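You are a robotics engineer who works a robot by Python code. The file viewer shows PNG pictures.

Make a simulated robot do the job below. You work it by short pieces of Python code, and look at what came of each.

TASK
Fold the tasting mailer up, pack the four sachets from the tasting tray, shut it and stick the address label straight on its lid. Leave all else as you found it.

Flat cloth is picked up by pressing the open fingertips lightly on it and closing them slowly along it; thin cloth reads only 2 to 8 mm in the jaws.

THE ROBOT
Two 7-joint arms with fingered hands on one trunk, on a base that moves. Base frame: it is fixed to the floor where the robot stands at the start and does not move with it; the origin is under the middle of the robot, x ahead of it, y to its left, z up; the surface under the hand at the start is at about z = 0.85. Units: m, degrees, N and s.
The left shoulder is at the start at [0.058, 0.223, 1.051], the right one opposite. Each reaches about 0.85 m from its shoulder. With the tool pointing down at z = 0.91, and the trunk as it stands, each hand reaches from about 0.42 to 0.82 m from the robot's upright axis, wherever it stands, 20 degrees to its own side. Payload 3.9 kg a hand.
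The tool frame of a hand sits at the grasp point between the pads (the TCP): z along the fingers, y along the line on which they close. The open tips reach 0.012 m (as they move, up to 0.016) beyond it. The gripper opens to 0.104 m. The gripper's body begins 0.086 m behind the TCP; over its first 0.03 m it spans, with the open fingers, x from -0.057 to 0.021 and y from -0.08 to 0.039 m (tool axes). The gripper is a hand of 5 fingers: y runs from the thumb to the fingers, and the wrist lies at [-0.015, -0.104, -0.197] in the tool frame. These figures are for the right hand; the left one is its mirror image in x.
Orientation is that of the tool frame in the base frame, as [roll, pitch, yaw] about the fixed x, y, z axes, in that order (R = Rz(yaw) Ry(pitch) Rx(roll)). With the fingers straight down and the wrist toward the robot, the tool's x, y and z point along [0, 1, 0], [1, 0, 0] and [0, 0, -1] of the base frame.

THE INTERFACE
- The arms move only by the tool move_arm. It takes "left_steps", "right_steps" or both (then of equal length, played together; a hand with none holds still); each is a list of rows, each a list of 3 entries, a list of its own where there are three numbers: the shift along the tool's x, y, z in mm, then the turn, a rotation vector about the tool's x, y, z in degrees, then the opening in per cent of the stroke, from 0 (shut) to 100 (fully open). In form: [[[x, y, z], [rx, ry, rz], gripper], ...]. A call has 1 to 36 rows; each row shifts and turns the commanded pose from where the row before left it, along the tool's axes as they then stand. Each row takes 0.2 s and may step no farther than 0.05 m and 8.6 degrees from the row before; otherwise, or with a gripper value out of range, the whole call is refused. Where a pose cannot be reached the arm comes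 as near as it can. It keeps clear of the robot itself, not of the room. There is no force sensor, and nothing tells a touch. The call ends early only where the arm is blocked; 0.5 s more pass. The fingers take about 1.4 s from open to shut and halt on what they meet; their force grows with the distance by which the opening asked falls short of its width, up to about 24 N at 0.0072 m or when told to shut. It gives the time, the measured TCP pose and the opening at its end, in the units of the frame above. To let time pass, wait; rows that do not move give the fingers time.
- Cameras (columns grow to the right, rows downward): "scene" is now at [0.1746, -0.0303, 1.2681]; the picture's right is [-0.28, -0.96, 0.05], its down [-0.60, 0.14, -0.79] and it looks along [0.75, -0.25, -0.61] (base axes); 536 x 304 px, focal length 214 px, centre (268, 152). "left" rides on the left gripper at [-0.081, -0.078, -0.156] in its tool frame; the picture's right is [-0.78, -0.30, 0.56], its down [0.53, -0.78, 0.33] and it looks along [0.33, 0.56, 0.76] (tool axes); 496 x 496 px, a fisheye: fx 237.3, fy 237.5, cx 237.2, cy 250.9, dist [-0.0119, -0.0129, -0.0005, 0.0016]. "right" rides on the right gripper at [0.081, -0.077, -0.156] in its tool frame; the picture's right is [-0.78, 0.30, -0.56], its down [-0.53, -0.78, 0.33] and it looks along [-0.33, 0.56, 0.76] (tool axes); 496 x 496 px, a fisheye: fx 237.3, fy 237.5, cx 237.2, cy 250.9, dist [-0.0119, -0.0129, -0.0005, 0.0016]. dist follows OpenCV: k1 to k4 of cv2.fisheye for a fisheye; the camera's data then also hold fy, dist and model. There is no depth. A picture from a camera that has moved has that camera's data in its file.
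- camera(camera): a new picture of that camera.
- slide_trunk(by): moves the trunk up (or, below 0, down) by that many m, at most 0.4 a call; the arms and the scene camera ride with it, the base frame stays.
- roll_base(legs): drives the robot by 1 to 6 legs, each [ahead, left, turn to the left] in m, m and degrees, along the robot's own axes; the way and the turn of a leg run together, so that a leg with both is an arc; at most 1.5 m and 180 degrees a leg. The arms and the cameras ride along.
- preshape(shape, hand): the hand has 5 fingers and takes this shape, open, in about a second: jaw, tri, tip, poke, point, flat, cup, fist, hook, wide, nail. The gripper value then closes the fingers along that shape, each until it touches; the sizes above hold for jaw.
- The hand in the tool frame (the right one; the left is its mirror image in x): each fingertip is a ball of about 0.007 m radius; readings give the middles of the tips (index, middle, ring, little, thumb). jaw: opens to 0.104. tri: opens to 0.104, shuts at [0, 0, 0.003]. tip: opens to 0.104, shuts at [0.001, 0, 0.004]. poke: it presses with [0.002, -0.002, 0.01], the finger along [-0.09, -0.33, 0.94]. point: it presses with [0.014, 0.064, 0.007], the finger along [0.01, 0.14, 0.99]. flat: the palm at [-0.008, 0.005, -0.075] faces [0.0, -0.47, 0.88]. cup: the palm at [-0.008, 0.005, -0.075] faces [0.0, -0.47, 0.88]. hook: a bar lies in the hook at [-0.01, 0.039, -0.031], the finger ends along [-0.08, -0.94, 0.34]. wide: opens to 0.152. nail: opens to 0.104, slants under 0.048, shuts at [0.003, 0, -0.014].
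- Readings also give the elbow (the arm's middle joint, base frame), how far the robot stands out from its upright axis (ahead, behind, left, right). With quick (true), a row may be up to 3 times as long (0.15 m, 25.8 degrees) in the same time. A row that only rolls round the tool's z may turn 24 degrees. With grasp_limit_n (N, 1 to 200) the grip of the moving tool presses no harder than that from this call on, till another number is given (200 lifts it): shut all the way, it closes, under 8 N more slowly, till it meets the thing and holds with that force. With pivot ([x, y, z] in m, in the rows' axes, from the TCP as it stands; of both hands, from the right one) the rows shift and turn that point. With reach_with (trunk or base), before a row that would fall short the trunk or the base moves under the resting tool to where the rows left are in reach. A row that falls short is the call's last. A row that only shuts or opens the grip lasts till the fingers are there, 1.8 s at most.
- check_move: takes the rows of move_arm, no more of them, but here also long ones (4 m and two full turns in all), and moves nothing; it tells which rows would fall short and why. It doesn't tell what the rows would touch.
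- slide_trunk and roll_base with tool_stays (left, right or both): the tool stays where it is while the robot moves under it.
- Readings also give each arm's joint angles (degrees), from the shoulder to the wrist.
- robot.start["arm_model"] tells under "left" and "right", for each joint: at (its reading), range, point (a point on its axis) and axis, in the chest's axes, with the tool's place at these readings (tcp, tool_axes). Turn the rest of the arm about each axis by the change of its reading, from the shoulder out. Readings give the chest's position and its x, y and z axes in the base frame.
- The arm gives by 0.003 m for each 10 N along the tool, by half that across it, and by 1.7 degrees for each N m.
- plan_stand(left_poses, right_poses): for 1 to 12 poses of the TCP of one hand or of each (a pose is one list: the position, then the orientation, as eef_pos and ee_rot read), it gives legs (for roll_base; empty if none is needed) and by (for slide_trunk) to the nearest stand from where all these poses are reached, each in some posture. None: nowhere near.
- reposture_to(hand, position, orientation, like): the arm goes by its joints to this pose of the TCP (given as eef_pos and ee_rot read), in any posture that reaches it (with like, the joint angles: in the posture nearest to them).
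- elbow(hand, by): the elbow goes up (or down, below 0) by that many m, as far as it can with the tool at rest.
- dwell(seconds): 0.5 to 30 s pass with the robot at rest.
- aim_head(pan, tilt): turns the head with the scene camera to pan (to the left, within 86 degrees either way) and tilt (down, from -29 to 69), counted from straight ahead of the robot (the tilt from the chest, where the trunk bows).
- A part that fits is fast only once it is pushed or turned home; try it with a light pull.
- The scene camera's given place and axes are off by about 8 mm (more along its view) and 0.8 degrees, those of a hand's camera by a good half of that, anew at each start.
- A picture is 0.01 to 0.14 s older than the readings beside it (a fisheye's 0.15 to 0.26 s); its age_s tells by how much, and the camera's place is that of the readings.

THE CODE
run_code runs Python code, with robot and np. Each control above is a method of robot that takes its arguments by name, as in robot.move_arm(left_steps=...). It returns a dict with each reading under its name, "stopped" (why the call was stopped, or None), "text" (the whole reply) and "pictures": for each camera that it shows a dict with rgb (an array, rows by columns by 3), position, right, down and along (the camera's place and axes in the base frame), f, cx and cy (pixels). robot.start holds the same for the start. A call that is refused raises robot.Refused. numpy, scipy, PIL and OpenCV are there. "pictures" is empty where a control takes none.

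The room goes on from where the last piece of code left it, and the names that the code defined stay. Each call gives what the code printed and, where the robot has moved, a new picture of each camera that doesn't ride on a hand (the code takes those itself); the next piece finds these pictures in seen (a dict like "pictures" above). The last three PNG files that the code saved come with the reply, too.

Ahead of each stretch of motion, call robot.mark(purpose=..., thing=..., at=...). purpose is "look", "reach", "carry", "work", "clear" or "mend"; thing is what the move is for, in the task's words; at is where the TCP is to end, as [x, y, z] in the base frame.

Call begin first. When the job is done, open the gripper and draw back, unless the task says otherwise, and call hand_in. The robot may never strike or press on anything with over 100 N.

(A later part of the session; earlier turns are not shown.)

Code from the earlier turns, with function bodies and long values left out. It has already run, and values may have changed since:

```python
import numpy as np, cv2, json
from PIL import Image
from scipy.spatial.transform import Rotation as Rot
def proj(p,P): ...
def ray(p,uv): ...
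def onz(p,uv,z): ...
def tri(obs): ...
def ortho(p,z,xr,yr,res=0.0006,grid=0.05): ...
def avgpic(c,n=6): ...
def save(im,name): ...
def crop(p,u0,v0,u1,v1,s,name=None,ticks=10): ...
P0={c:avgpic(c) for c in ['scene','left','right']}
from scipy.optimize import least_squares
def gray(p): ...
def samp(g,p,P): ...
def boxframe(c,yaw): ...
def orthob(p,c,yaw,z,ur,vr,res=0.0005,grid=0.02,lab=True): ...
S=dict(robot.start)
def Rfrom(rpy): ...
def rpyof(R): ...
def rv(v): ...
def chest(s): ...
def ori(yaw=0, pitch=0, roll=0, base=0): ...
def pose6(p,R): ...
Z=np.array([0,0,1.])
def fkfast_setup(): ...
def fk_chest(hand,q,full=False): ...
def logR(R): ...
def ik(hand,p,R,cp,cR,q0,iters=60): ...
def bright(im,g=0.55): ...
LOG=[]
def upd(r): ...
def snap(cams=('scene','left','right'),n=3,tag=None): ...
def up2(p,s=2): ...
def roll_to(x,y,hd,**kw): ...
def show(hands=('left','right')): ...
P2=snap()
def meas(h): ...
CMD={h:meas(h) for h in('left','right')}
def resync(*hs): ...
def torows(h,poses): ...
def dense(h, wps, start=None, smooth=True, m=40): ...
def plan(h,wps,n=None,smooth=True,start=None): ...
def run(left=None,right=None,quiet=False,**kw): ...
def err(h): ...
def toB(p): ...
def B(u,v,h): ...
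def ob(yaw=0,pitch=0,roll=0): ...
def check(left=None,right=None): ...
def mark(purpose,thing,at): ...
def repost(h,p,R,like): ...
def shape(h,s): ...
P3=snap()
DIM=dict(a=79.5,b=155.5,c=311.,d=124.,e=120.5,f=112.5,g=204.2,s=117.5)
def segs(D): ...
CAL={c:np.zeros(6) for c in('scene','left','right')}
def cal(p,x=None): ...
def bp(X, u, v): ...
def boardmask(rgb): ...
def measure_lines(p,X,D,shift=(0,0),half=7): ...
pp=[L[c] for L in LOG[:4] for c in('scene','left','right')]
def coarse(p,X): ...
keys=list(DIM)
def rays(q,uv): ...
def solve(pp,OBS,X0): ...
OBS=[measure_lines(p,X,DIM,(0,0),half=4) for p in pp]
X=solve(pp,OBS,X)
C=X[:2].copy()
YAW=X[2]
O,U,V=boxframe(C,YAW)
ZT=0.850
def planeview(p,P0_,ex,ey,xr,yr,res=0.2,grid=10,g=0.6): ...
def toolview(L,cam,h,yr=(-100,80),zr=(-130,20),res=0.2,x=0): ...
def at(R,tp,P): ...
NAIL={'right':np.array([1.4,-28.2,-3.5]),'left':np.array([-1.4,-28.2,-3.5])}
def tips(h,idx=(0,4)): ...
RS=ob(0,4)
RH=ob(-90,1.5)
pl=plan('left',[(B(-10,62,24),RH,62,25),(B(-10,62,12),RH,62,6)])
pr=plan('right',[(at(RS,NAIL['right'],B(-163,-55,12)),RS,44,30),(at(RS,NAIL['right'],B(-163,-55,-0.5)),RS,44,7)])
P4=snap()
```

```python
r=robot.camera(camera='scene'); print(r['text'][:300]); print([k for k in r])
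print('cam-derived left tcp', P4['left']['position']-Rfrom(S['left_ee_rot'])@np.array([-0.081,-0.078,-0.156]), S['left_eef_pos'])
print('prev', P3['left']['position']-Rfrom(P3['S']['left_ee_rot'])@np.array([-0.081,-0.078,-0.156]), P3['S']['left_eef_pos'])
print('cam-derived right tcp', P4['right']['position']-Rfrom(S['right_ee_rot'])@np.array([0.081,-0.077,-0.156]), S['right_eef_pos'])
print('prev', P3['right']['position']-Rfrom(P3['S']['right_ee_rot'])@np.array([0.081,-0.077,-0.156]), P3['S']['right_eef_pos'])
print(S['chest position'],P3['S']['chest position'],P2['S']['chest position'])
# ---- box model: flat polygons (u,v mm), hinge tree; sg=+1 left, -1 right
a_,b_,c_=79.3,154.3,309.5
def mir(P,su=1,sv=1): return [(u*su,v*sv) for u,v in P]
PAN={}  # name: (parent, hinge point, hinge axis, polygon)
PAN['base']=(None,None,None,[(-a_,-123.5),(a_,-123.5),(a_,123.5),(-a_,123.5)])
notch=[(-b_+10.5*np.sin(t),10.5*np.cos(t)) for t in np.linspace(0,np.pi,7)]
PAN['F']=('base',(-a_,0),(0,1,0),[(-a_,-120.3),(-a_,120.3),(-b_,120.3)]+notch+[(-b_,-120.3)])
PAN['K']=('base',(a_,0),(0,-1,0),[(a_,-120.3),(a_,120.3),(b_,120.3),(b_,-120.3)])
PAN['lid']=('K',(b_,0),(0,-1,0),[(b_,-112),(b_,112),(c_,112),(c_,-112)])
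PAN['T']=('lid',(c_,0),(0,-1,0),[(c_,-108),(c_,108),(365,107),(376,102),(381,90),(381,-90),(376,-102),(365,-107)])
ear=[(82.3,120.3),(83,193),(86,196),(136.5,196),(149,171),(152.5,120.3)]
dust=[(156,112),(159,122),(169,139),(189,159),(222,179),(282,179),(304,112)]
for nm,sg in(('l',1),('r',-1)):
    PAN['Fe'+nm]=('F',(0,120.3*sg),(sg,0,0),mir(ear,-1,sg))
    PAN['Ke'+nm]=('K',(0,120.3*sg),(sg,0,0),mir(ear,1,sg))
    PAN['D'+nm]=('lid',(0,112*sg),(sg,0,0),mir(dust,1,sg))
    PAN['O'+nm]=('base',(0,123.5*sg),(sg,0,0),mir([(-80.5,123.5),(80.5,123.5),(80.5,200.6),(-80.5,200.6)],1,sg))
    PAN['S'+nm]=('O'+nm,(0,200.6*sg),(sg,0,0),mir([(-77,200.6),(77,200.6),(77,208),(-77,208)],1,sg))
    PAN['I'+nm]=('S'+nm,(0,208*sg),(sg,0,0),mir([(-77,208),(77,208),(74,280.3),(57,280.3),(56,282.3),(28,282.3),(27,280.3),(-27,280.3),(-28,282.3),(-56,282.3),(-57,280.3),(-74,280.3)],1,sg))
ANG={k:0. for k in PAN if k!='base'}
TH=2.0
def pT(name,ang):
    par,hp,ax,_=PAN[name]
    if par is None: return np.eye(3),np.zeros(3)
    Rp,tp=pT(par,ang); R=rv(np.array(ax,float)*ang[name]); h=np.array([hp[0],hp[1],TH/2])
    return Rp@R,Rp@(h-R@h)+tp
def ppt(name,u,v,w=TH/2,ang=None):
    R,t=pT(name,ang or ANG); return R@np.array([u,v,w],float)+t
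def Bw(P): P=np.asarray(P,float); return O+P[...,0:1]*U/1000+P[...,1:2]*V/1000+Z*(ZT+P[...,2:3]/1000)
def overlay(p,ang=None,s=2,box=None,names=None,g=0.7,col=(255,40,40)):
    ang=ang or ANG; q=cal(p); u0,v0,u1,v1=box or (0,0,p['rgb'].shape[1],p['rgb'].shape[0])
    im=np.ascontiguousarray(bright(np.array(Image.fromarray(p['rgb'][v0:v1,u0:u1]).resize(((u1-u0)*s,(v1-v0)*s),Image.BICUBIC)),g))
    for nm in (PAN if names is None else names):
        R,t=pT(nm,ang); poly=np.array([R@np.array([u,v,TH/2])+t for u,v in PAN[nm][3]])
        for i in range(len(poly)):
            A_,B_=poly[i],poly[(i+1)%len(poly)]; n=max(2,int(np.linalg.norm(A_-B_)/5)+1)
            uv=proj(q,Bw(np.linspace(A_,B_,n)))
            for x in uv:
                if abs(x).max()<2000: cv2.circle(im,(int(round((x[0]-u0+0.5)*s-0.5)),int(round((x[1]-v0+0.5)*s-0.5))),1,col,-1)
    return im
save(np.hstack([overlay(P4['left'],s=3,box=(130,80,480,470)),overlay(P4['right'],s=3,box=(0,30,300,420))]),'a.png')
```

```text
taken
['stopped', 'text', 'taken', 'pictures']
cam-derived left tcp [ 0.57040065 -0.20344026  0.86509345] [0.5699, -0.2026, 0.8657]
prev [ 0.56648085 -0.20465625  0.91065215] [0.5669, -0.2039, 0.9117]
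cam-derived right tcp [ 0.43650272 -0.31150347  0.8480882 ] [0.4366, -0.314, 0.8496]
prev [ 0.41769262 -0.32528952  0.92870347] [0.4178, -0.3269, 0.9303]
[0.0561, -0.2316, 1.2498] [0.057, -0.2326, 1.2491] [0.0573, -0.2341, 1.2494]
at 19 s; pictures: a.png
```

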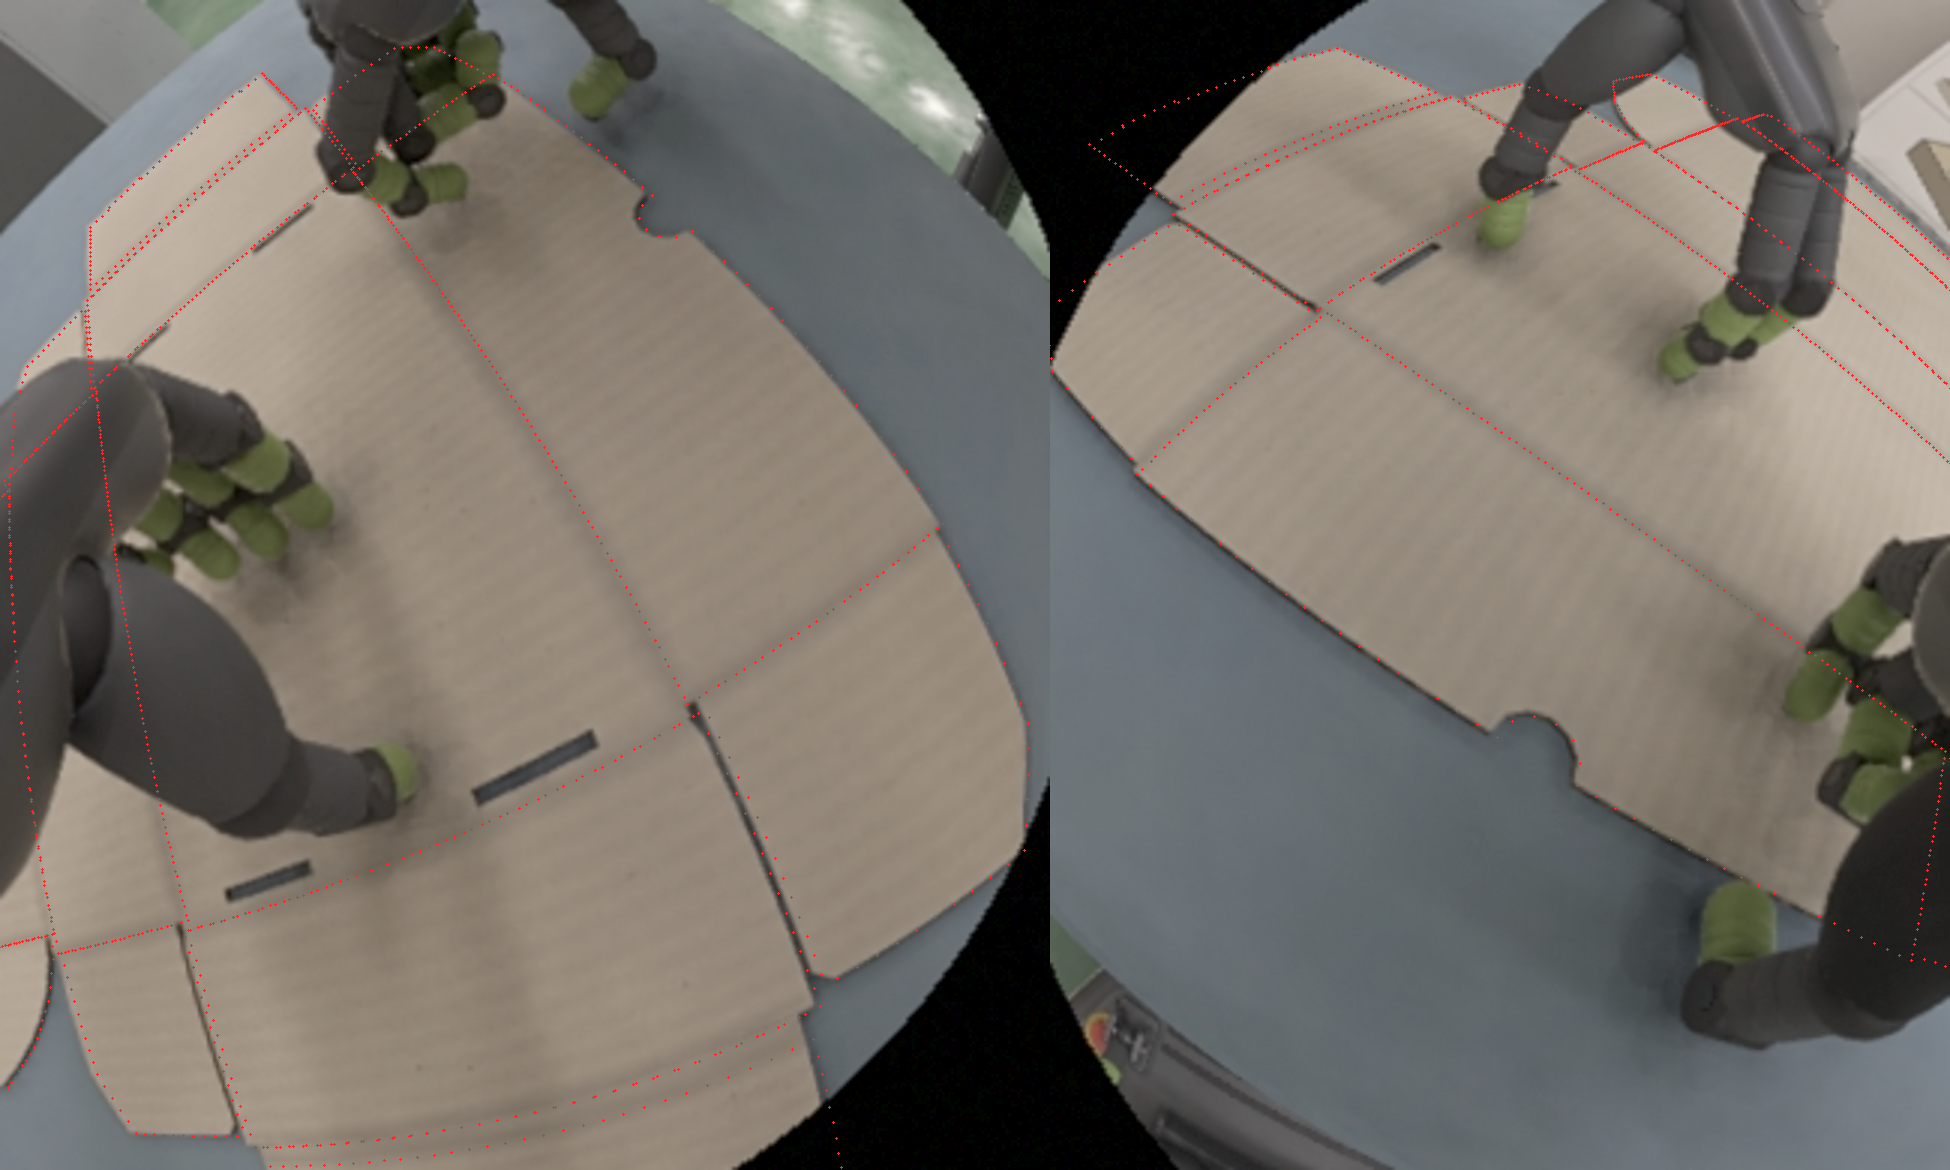

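```python
mark('work','front wall of the mailer',at(RS,NAIL['right'],B(-151,-55,-2)))
pl=[(B(-10,62,10),RH,62)]
pr=[(at(RS,NAIL['right'],B(u,-55,-2)),RS,44) for u in(-160,-157,-154,-151.5)]
run(left=pl,right=pr); tips('left',(0,1,4)); tips('right')
P5=snap()
a=toolview(P5,'left','right',yr=(-70,10),zr=(-40,25),res=0.1); b=bright(crop(P5['right'],140,220,300,390,4))
H=np.zeros((680,1440,3),np.uint8); H[:650,:800]=a; H[:,800:]=b; save(H,'a.png')
save(overlay(P5['right'],s=3,box=(0,30,300,420)),'b.png')
```

```text
left: t=19.8 box [-9.2 63.3 15.4] err(uvz) [0.8 1.3 5.4] rot [ 0.4 -0.3 -0.1] w 0.0655 q [47, 24, -50, 76, 79, -73, -58]
right: t=19.8 box [-124.4  -56.8   -3.7] err(uvz) [-1.3 -0.4 -0.2] rot [-0.2 -0.1  0.1] w 0.0461 q [21, 24, -60, 119, -7, -89, 62]
    left idx tool [-5.6 39.4  4.2] box [-14.8  23.9  11.9]
    left mid tool [10.9 40.   4. ] box [ 1.7 23.2 12.2]
    left thumb tool [  0.9 -40.8   2.8] box [ -8.2 104.1  11.8]
    right idx tool [  1.4  29.6 -14.5] box [-95.9 -55.3  12.9]
    right thumb tool [  1.2 -31.7 -15.9] box [-157.1  -55.6    9.9]
cam in tool [ 201.   49. -168.]
at 20 s; pictures: scene, a.png, b.png
```

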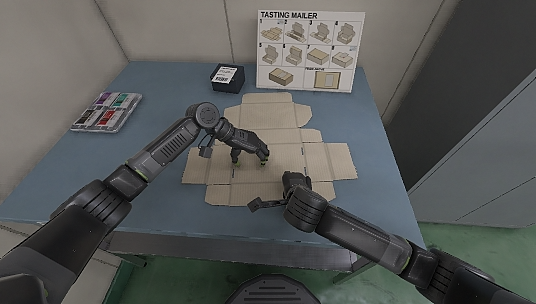

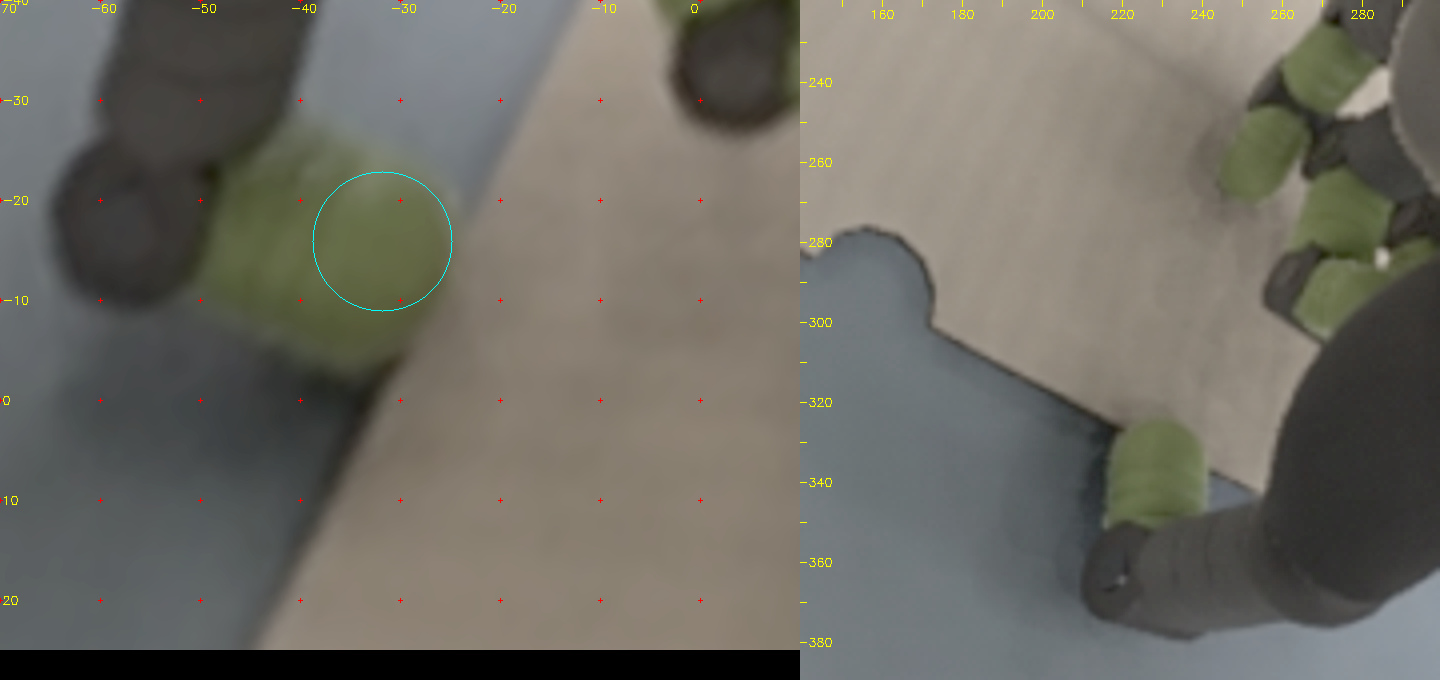

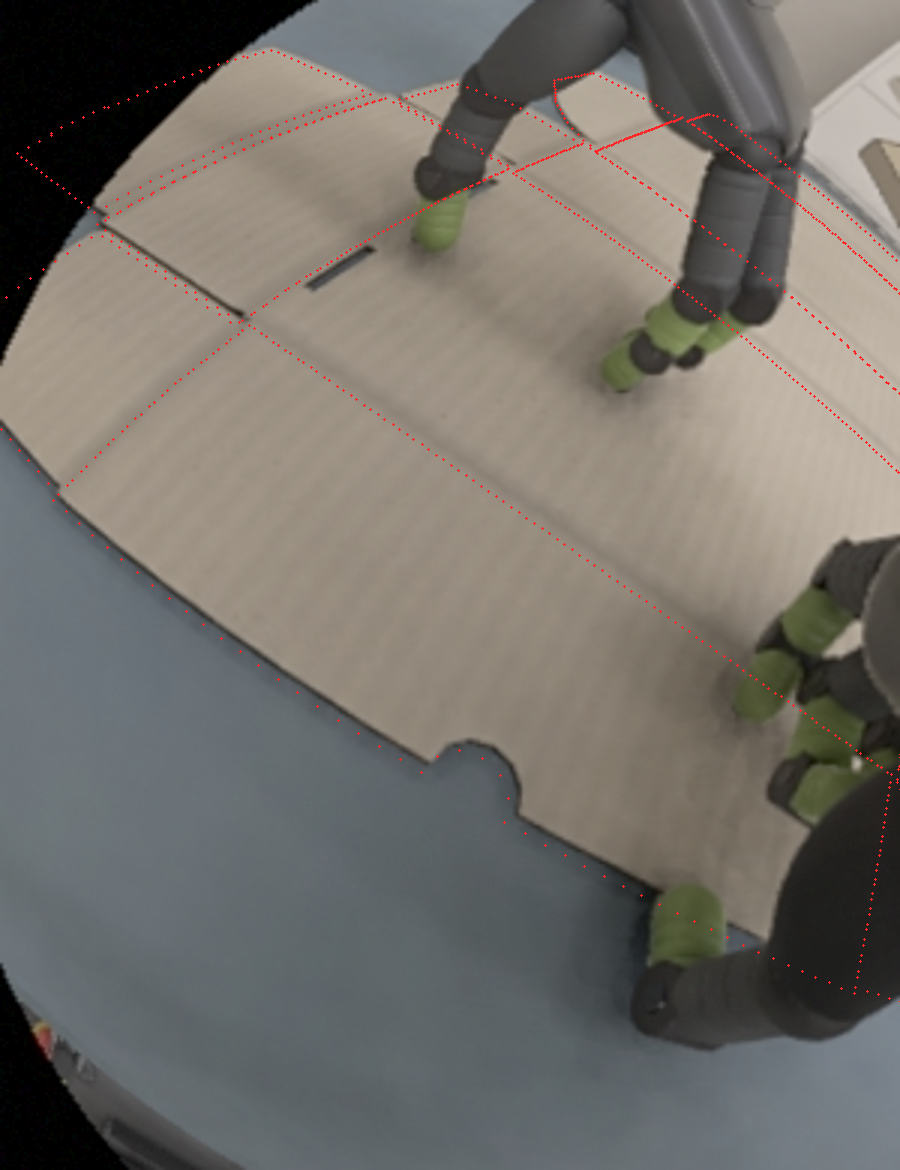

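```python
def arcF(th,r,v=-55): t=np.radians(th); return B(-a_-r*np.cos(t),v,0.5+r*np.sin(t))
pr=[(at(RS,NAIL['right'],arcF(th,72)),RS,44) for th in(2,6,12,18,25)]
mark('work','front wall of the mailer',pr[-1][0])
run(right=pr); err('left'); tips('left',(0,1,4)); tips('right')
P6=snap()
save(np.hstack([overlay(P6['left'],s=2,names=['base','F']),overlay(P6['right'],s=2,names=['base','F'])]),'a.png')
```

```text
right: t=21.4 box [-116.1  -55.3   28.9] err(uvz) [ 0.1  1.1 -0.5] rot [-0.2 -0.1 -0. ] w 0.0457 q [24, 22, -58, 122, -4, -94, 60]
left: t=21.4 box [-8.9 63.3 15.6] err(uvz) [1.1 1.3 5.6] rot [ 0.5 -0.3 -0.1] w 0.0668 q [47, 24, -50, 76, 79, -73, -58]
    left idx tool [-5.6 39.4  4.2] box [-14.5  23.9  12.1]
    left mid tool [10.9 40.   4. ] box [ 2.  23.3 12.4]
    left thumb tool [  0.9 -40.8   2.8] box [ -7.9 104.1  12.1]
    right idx tool [  1.4  29.6 -14.5] box [-87.6 -53.9  45.5]
    right thumb tool [  1.2 -31.7 -15.9] box [-148.8  -54.1   42.5]
at 21 s; pictures: scene, a.png
```

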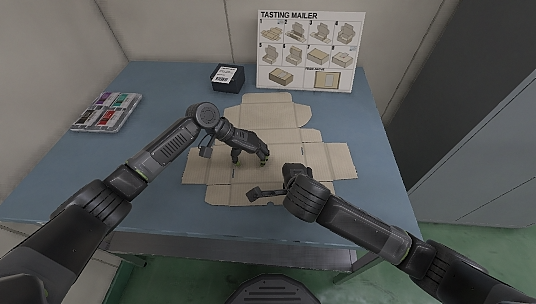

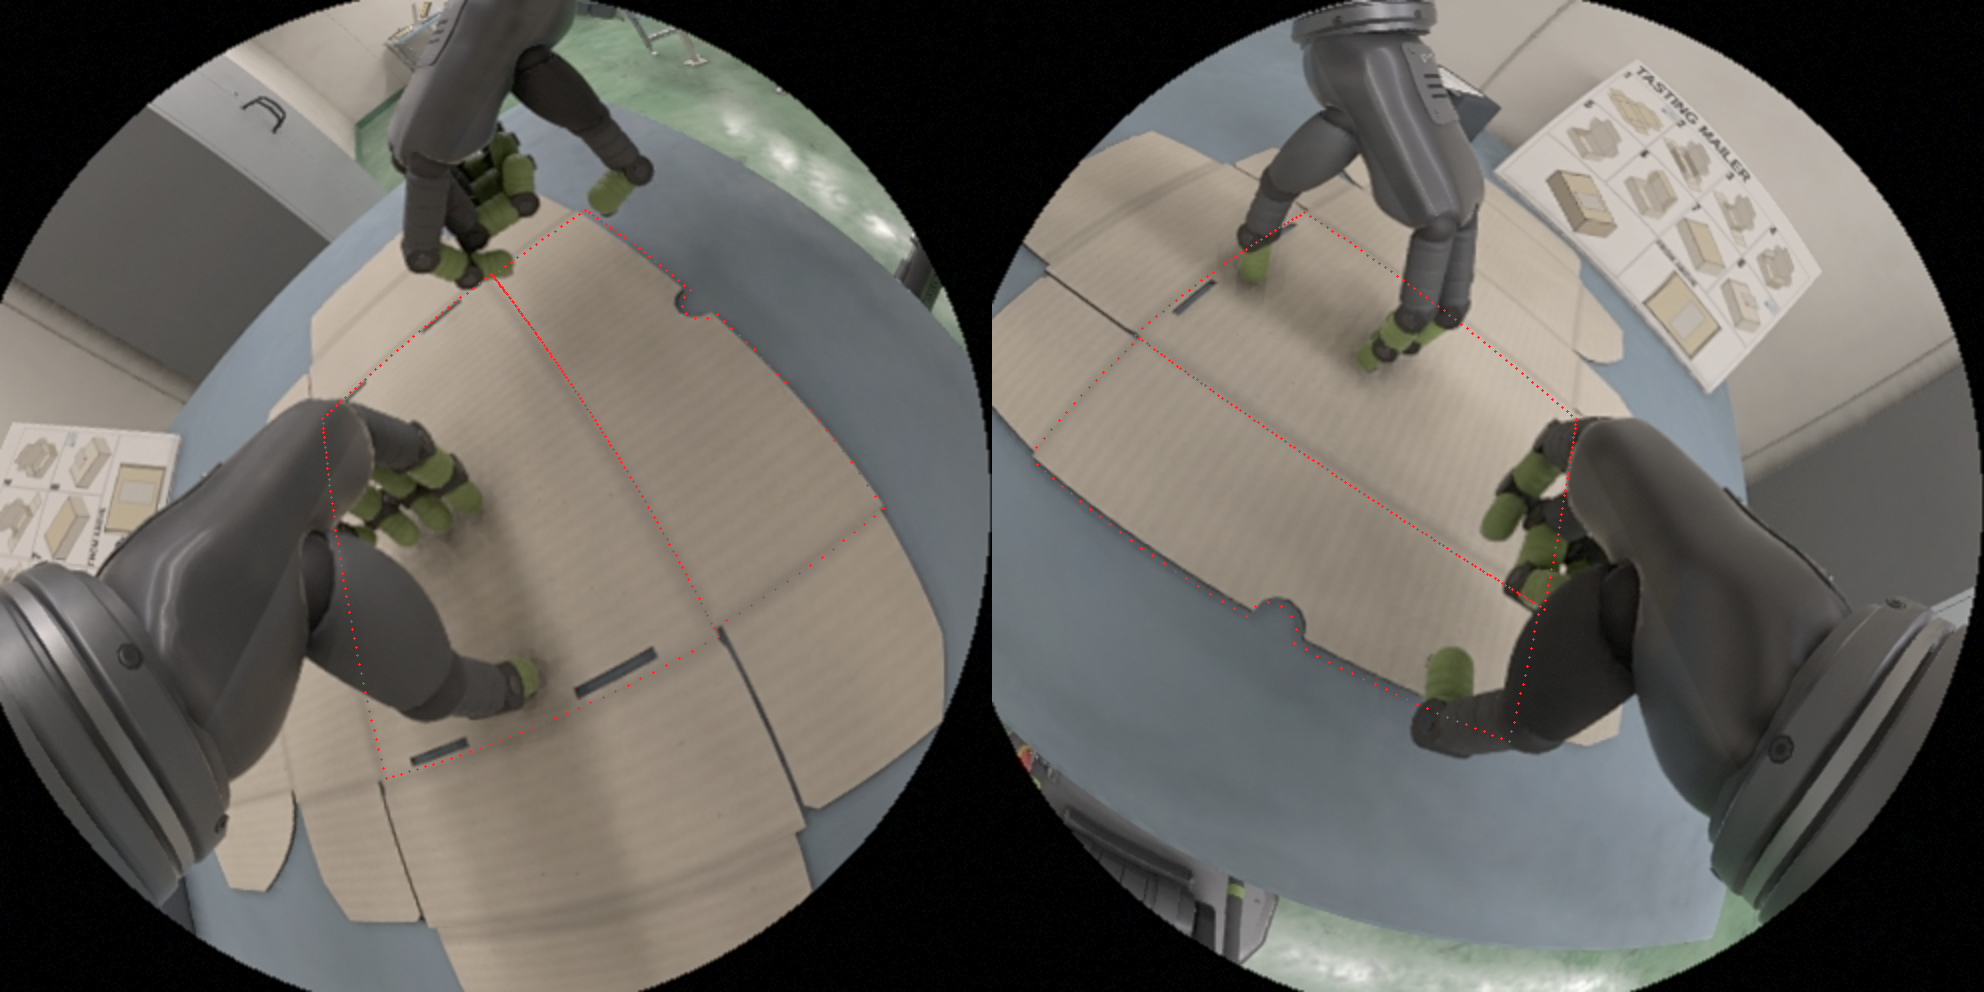

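```python
def deconv(p,sig=1.0,it=25):
    f=p['rgb'].astype(np.float32)+5; e=f.copy()
    for i in range(it):
        b=cv2.GaussianBlur(e,(0,0),sig); e*=cv2.GaussianBlur(f/np.maximum(b,1e-3),(0,0),sig)
    q=dict(p); q['rgb']=np.clip(e-5,0,255).astype(np.uint8); return q
PL=dict(P6); PL['left']=avgpic('left',20); PL['left']['cam']='left'; PL['right']=avgpic('right',20); PL['right']['cam']='right'
a=bright(crop(deconv(PL['left']),285,72,335,118,14)); b=bright(crop(deconv(P3['left']),305,55,355,101,14))
c=bright(crop(deconv(P0['left']),238,336,288,382,14)); d=bright(crop(deconv(PL['right']),110,105,160,151,14))
save(np.vstack([np.hstack([a,b]),np.hstack([c,d])]),'a.png')
```

```text
at 21 s; pictures: a.png
```

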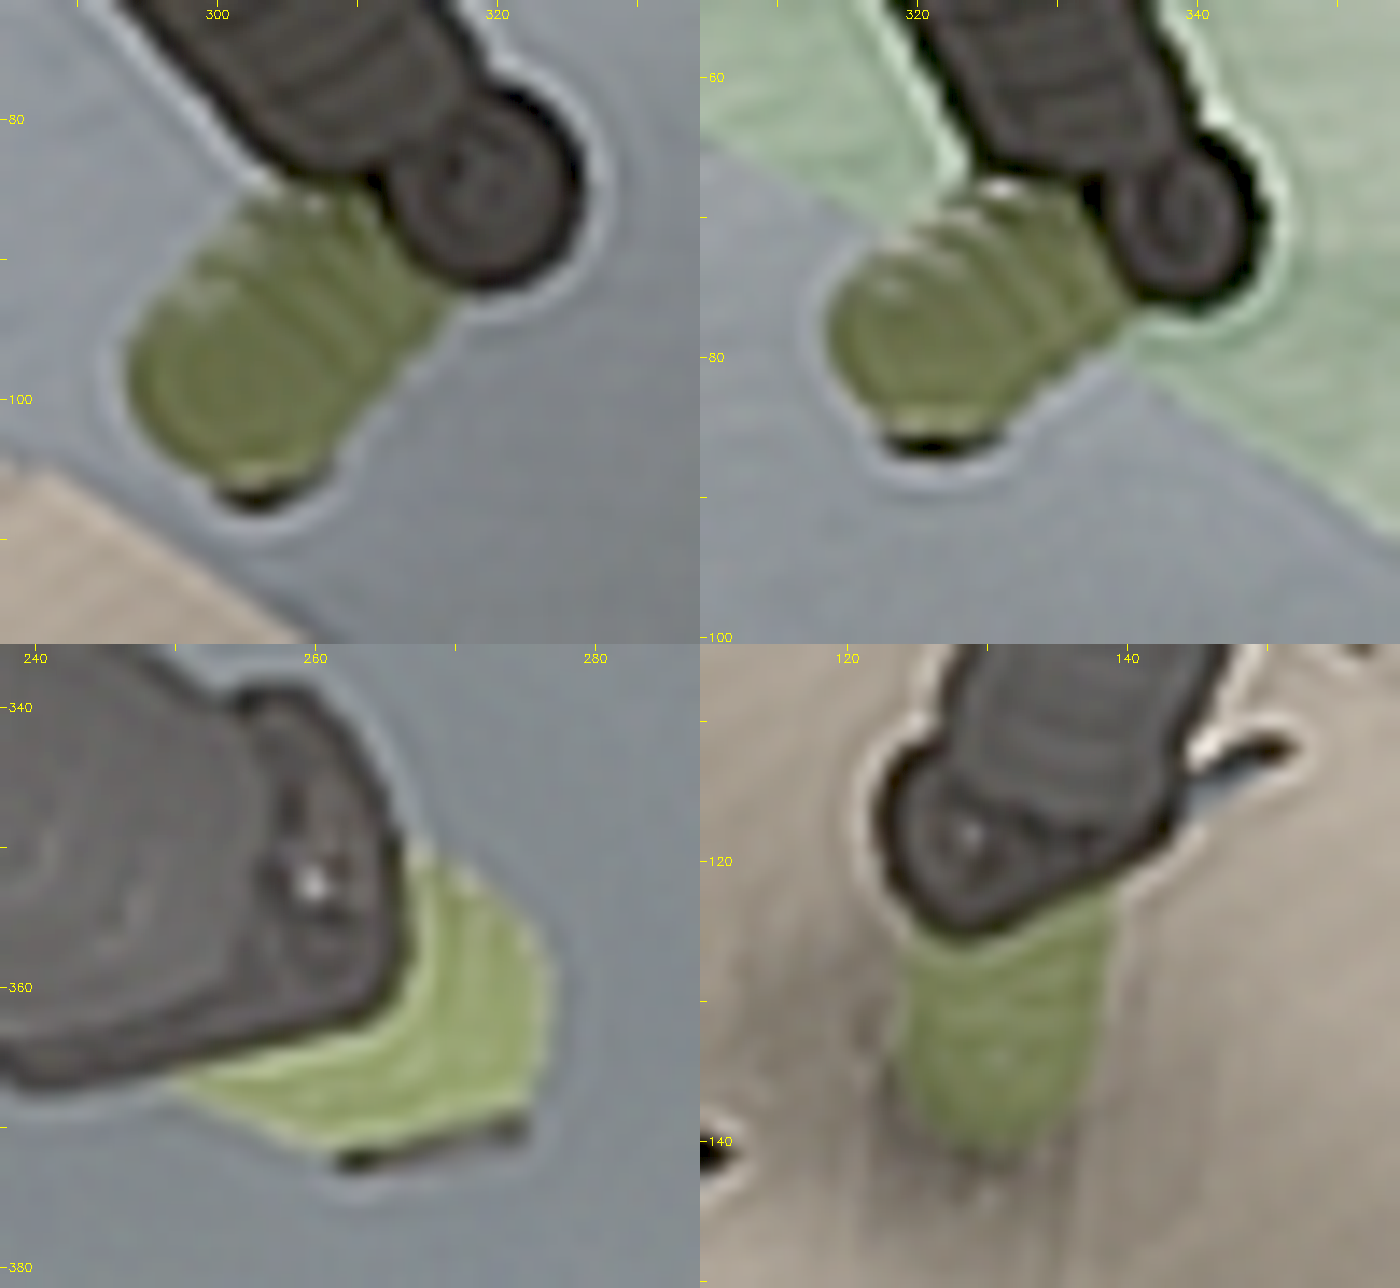

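```python
def setbox(x,y,yaw):
    global C,YAW,O,U,V,X
    C=np.array([x,y]); YAW=yaw; O,U,V=boxframe(C,YAW); X=np.array([x,y,yaw,0.852])
def fitflat(L,use=None,cams=('left','right','scene'),half=5,apply=True):
    Xc=np.array([C[0],C[1],YAW,0.852])
    for it in range(2):
        rowsA=[];rowsb=[]
        o_,uu,vv=boxframe(Xc[:2],Xc[2])
        for c in cams:
            q=cal(L[c]); ob_=measure_lines(L[c],Xc,DIM,(0,0),half=half if it==0 else 3); n=0
            for ax,k,sg,px,w,ww in ob_:
                if use and not use(ax,k,sg): continue
                P=onz(q,px,Xc[3])-o_; u,v=P@uu*1000,P@vv*1000; n+=1
                if ax=='u': rowsA.append(np.array([1,0,-v])*w); rowsb.append((u-sg*DIM[k])*w)
                else: rowsA.append(np.array([0,1,u])*w); rowsb.append((v-sg*DIM[k])*w)
        A=np.array(rowsA); b=np.array(rowsb); s=least_squares(lambda x:A@(x*[1,1,0.01])-b,np.zeros(3),loss='soft_l1',f_scale=0.3).x*[1,1,0.01]
        Xc[:2]+=(uu*s[0]+vv*s[1])[:2]/1000; Xc[2]+=np.degrees(s[2])
    d=np.r_[Xc[:2]-C,0]*1000; print('box moved u,v,yaw',np.round([d@U,d@V,Xc[2]-YAW],2),'n',len(b))
    if apply: setbox(*Xc[:3])
fitflat(P4,apply=False); fitflat(P5,apply=False); fitflat(P6)
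print(toB(CMD['left'][0]))
```

```text
box moved u,v,yaw [ 0.51 -0.02  0.03] n 125
box moved u,v,yaw [2.46 1.21 0.58] n 105
box moved u,v,yaw [3.04 1.12 1.02] n 120
[-11.95689462  61.10006997  10.        ]
at 21 s; pictures: none, as the robot has not moved
```

```python
RS=ob(0,4)
pl=[(CMD['left'][0]-Z*0.003,CMD['left'][1],62)]
vv_=-26
pr=plan('right',[(at(RS,NAIL['right'],B(-162,vv_,8)),RS,44,22),(at(RS,NAIL['right'],B(-161,vv_,-0.5)),RS,44,8)],smooth=False)
pr+=[(at(RS,NAIL['right'],B(u,vv_,h)),RS,44) for u,h in[(-160,-0.7),(-156,-0.7),(-152,-0.5),(-151.5,2),(-151,6),(-150.5,10)]]
mark('mend','front wall of the mailer',pr[-1][0])
run(left=pl,right=pr); tips('left',(0,1,4)); tips('right')
P7=snap()
save(np.hstack([overlay(P7['left'],s=3,box=(150,60,480,440),names=['base','F']),overlay(P7['right'],s=3,box=(0,50,300,430),names=['base','F'])]),'a.png')
```

```text
left: t=24.3 box [-10.3  62.3  15.8] err(uvz) [1.7 1.2 8.8] rot [ 0.7 -0.4 -0. ] w 0.0663 q [47, 24, -51, 76, 79, -73, -58]
right: t=24.3 box [-122.5  -26.9    7.9] err(uvz) [-0.3  0.5 -0.6] rot [-0.1 -0.1  0.2] w 0.0454 q [23, 19, -61, 117, -6, -91, 62]
    left idx tool [-5.6 39.4  4.2] box [-16.6  22.9  12.1]
    left mid tool [10.9 40.   4. ] box [-0.1 22.  12.4]
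    left thumb tool [ -0.4 -39.9   2.9] box [-10.  102.1  12.3]
    right idx tool [  1.4  29.6 -14.5] box [-94.  -25.4  24.5]
    right thumb tool [  1.2 -31.7 -15.9] box [-155.2  -25.8   21.5]
at 24 s; pictures: scene, a.png
```

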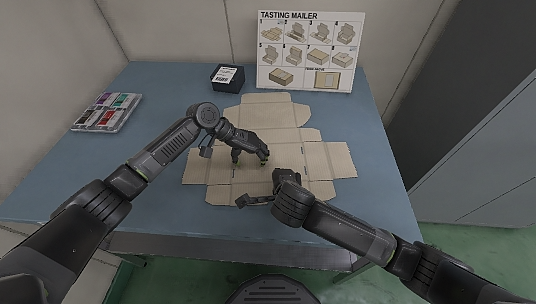

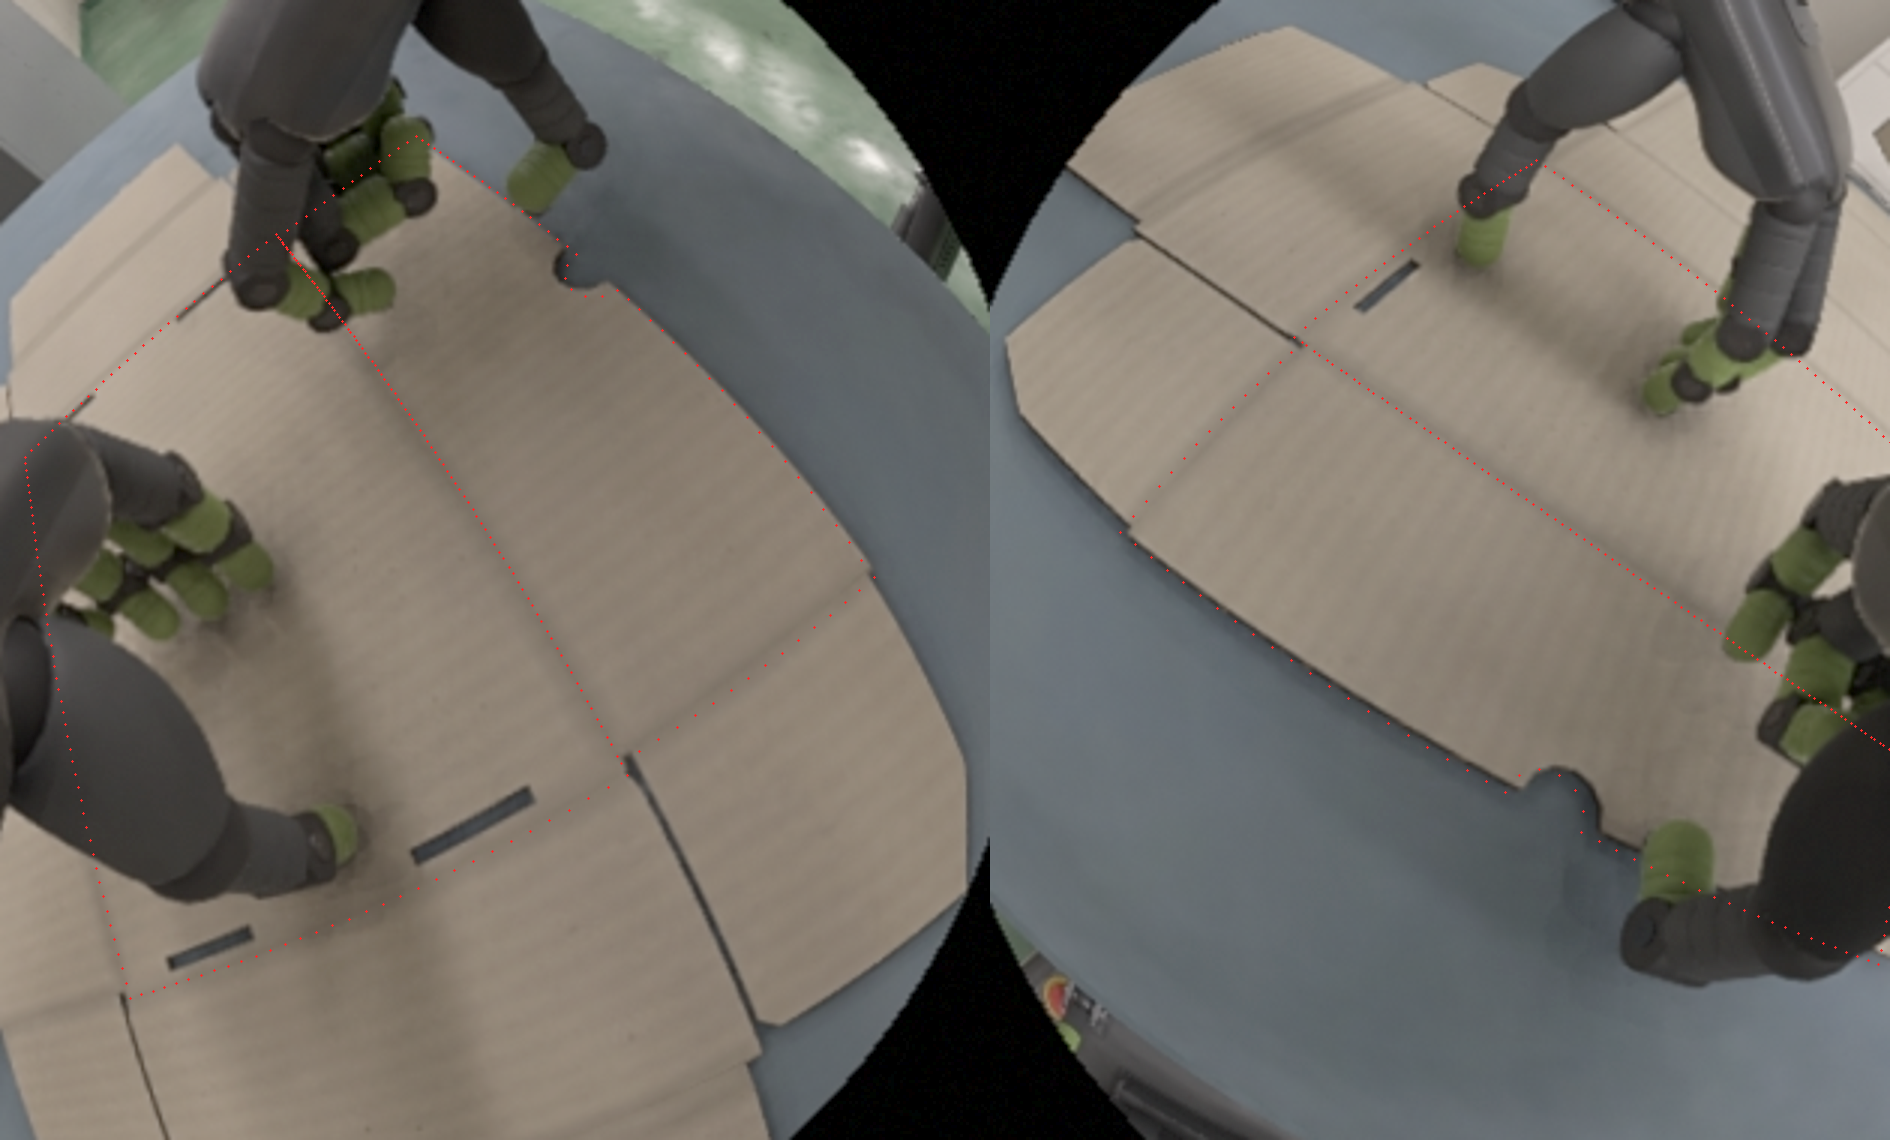

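```python
a=toolview(P7,'left','right',yr=(-70,-10),zr=(-40,10),res=0.1); b=toolview(P4,'left','right',yr=(-70,-10),zr=(-40,10),res=0.1); c=toolview(P6,'left','right',yr=(-70,-10),zr=(-40,10),res=0.1)
row1=np.hstack([b,c,a])
row2=np.hstack([bright(crop(L['right'],195,310,255,385,5)) for L in(P3,P4,P5,P6,P7,P7)])
save(np.vstack([row1,row2]),'a.png')
def thumbblob(L):
    f=L['right']['rgb'][315:355,205:250].astype(float); m=np.clip(((f[...,1]-f[...,2])-15)/15,0,1)*(f[...,1]>f[...,0]); yy,xx=np.mgrid[315:355,205:250]
    return np.round([(m*xx).sum()/m.sum(),(m*yy).sum()/m.sum(),m.sum()],2)
for L in(P3,P4,P5,P6,P7): print(thumbblob(L))
fitflat(P7)
# thickness from the slot walls and edge seen by the cameras
def profile(p,P0_,d,n=np.arange(-6,6.1,0.5),along=None,ls=np.arange(-10,10.1,1)):
    q=cal(p); Pw=np.array(P0_)+n[None,:,None]*np.array(d)+ls[:,None,None]*np.array(along)
    return np.round(samp(gray(p),q,Bw(Pw)).mean(0))
print(toB(cal(P7['right'])['position']),toB(cal(P7['left'])['position']))
print('front edge, vertical scan, right cam',profile(P7['right'],(-b_,50,0),(0,0,1),along=(0,1,0)))
save(bright(crop(deconv(P7['left']),275,290,395,380,10)),'b.png')
```

```text
cam in tool [ 170.   47. -155.]
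cam in tool [ 200.   60. -163.]
cam in tool [ 199.   39. -136.]
[228.92 336.62 409.07]
[229.2  336.35 373.47]
[229.3  337.14 355.4 ]
[227.73 335.77 376.6 ]
[228.86 335.56 374.93]
box moved u,v,yaw [ 1.58 -0.86  0.68] n 108
[-205.96736795   54.44904265  155.42523932] [-87.20237054 145.41229791 165.53062752]
front edge, vertical scan, right cam [49. 49. 48. 48. 47. 47. 46. 45. 44. 43. 41. 39. 36. 33. 31. 30. 32. 36.
 44. 54. 65. 75. 85. 92. 97.]
at 24 s; pictures: a.png, b.png
```

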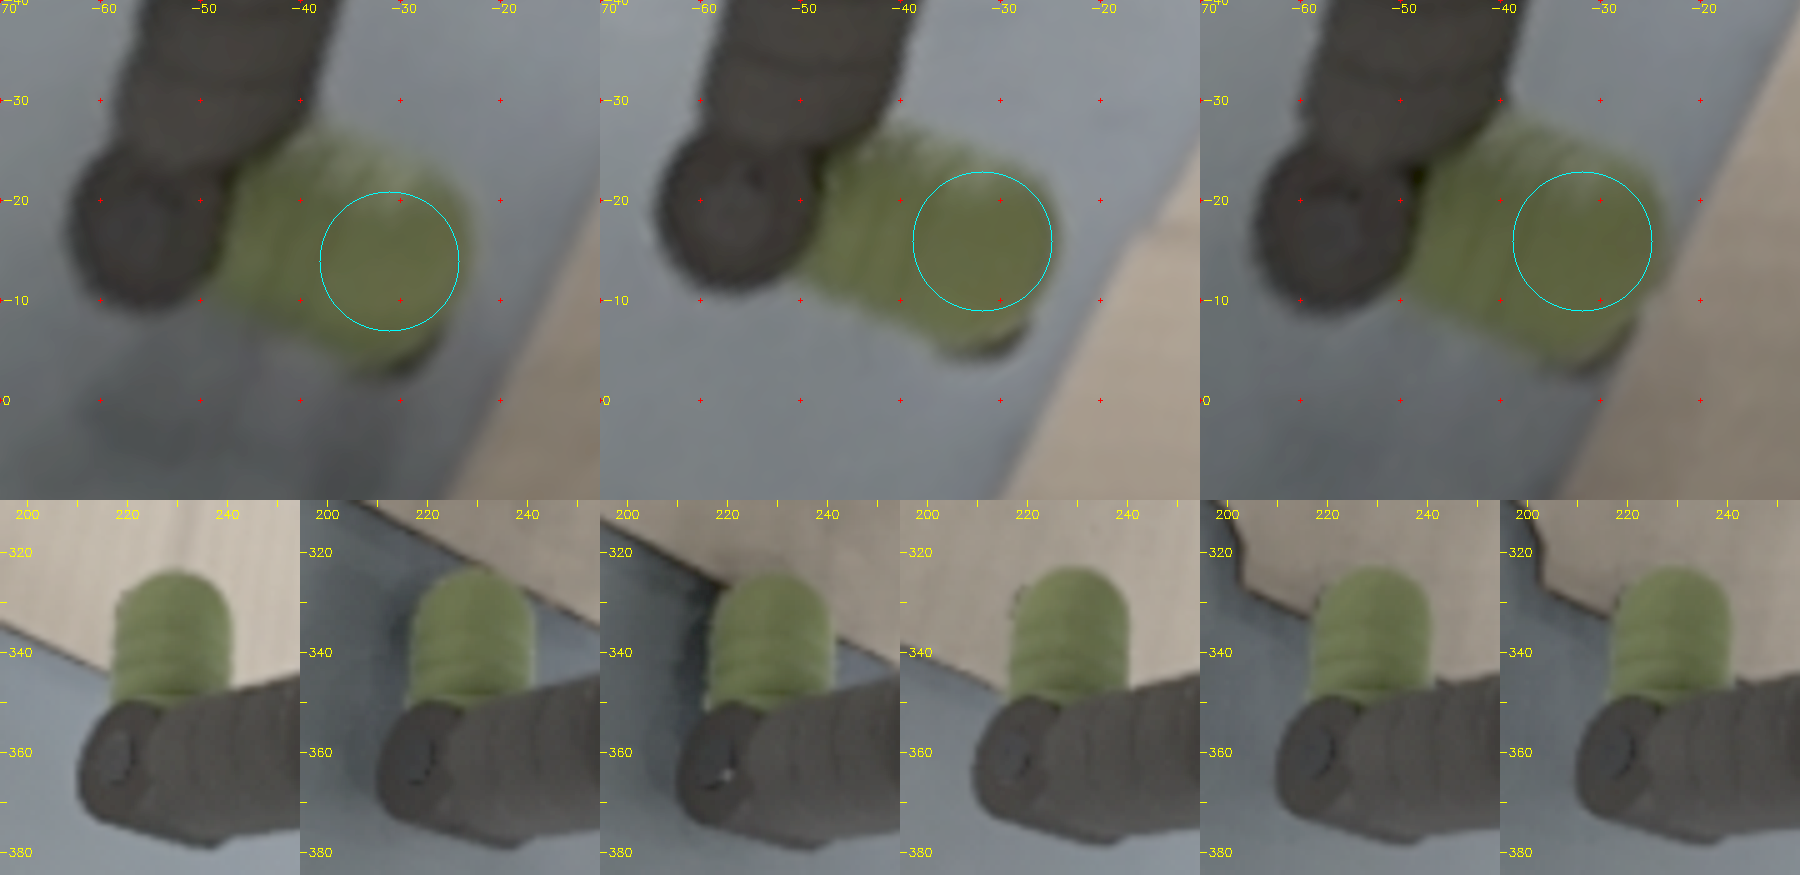

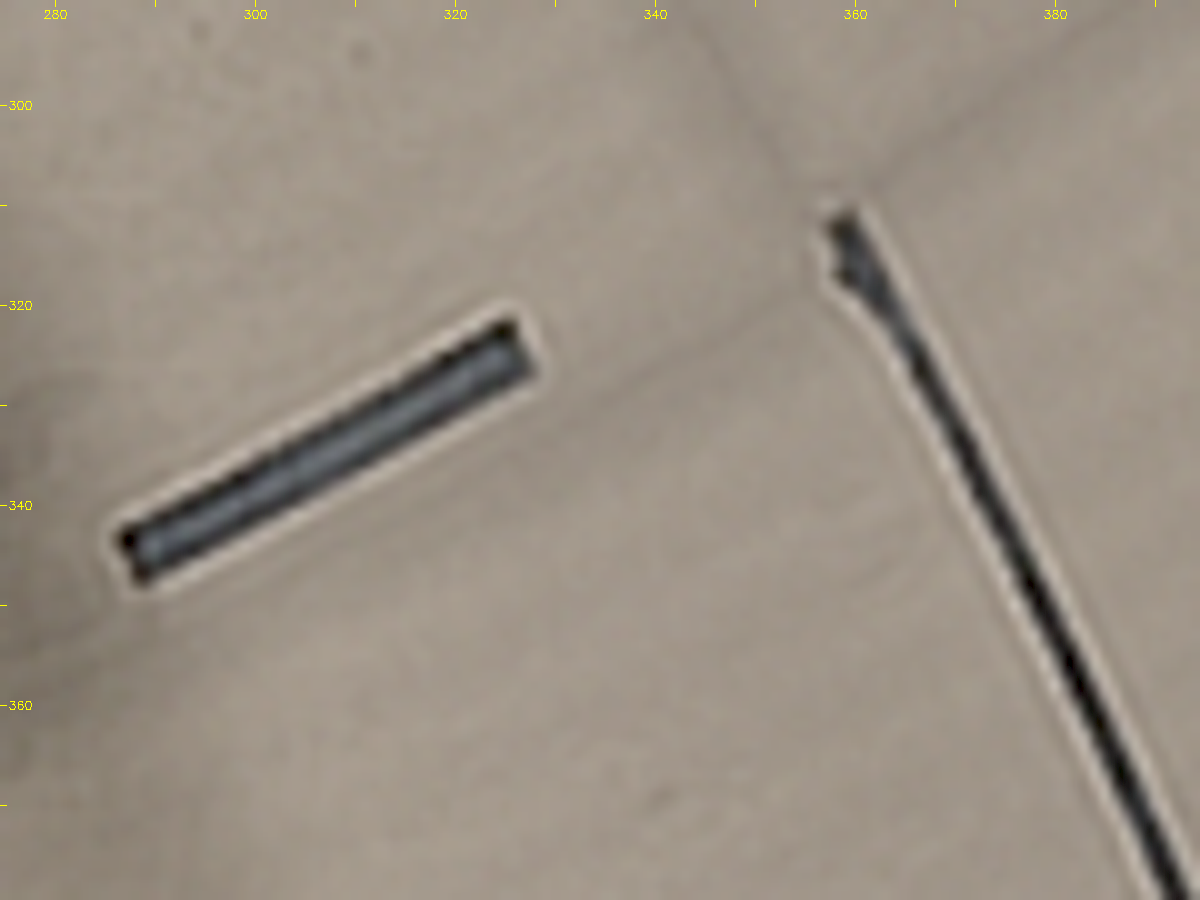

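```python
def camtcp(L,h):
    p=L[h]; Rc=np.array([p['right'],p['down'],p['along']]).T
    Rt=Rc@HE[h][0].T; return p['position']-Rt@HE[h][1],Rt
HE={}
for h in('left','right'):
    Rs=[];ts=[]
    for L in LOG:
        p=L[h]; Rc=np.array([p['right'],p['down'],p['along']]).T; Rt=Rfrom(L['S'][h+'_ee_rot'])
        Rs.append(Rt.T@Rc); ts.append(Rt.T@(p['position']-np.array(L['S'][h+'_eef_pos'])))
    HE[h]=(Rot.from_matrix(np.array(Rs)).mean().as_matrix(),np.mean(ts,0)); print(h,np.round(np.array(ts)*1000,1).tolist())
RS=ob(0,4)
pr=plan('right',[(at(RS,NAIL['right'],B(-162,vv_,6)),RS,44,12),(at(RS,NAIL['right'],B(-162,vv_,-4.5)),RS,44,4)],smooth=False)
mark('mend','front wall of the mailer',pr[-1][0])
run(right=pr); err('left'); tips('right')
P8=snap(); print(toB(camtcp(P8,'right')[0]),thumbblob(P8))
save(toolview(P8,'left','right',yr=(-80,70),zr=(-50,20),res=0.125),'a.png')
```

```text
left [[-81.3, -76.4, -154.5], [-81.7, -78.1, -153.8], [-80.4, -76.6, -155.0], [-81.4, -77.2, -154.9], [-80.4, -77.2, -155.4], [-81.9, -78.7, -156.4], [-82.0, -78.7, -156.2], [-81.6, -78.1, -154.9]]
right [[82.1, -75.0, -156.3], [82.6, -77.5, -155.0], [81.5, -77.3, -156.8], [82.6, -77.6, -154.5], [83.5, -77.4, -154.5], [81.8, -76.3, -156.6], [80.9, -76.7, -156.3], [80.8, -76.9, -155.4]]
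right: t=25.3 box [-134.1  -26.6   -4.7] err(uvz) [-0.5  0.8  1.3] rot [-0.1 -0.   0.1] w 0.0454 q [22, 20, -62, 117, -8, -89, 62]
left: t=25.3 box [-11.1  63.4  15.6] err(uvz) [1.7 1.3 8.6] rot [ 0.7 -0.5 -0.1] w 0.0651 q [47, 24, -51, 76, 79, -73, -58]
    right idx tool [  1.4  29.6 -14.5] box [-105.6  -25.1   11.8]
    right thumb tool [  1.2 -31.7 -15.9] box [-166.8  -25.4    8.9]
[-134.81253874  -27.6864839    -5.25221732] [229.5  335.72 384.93]
cam in tool [ 172.   59. -167.]
at 25 s; pictures: scene, a.png
```

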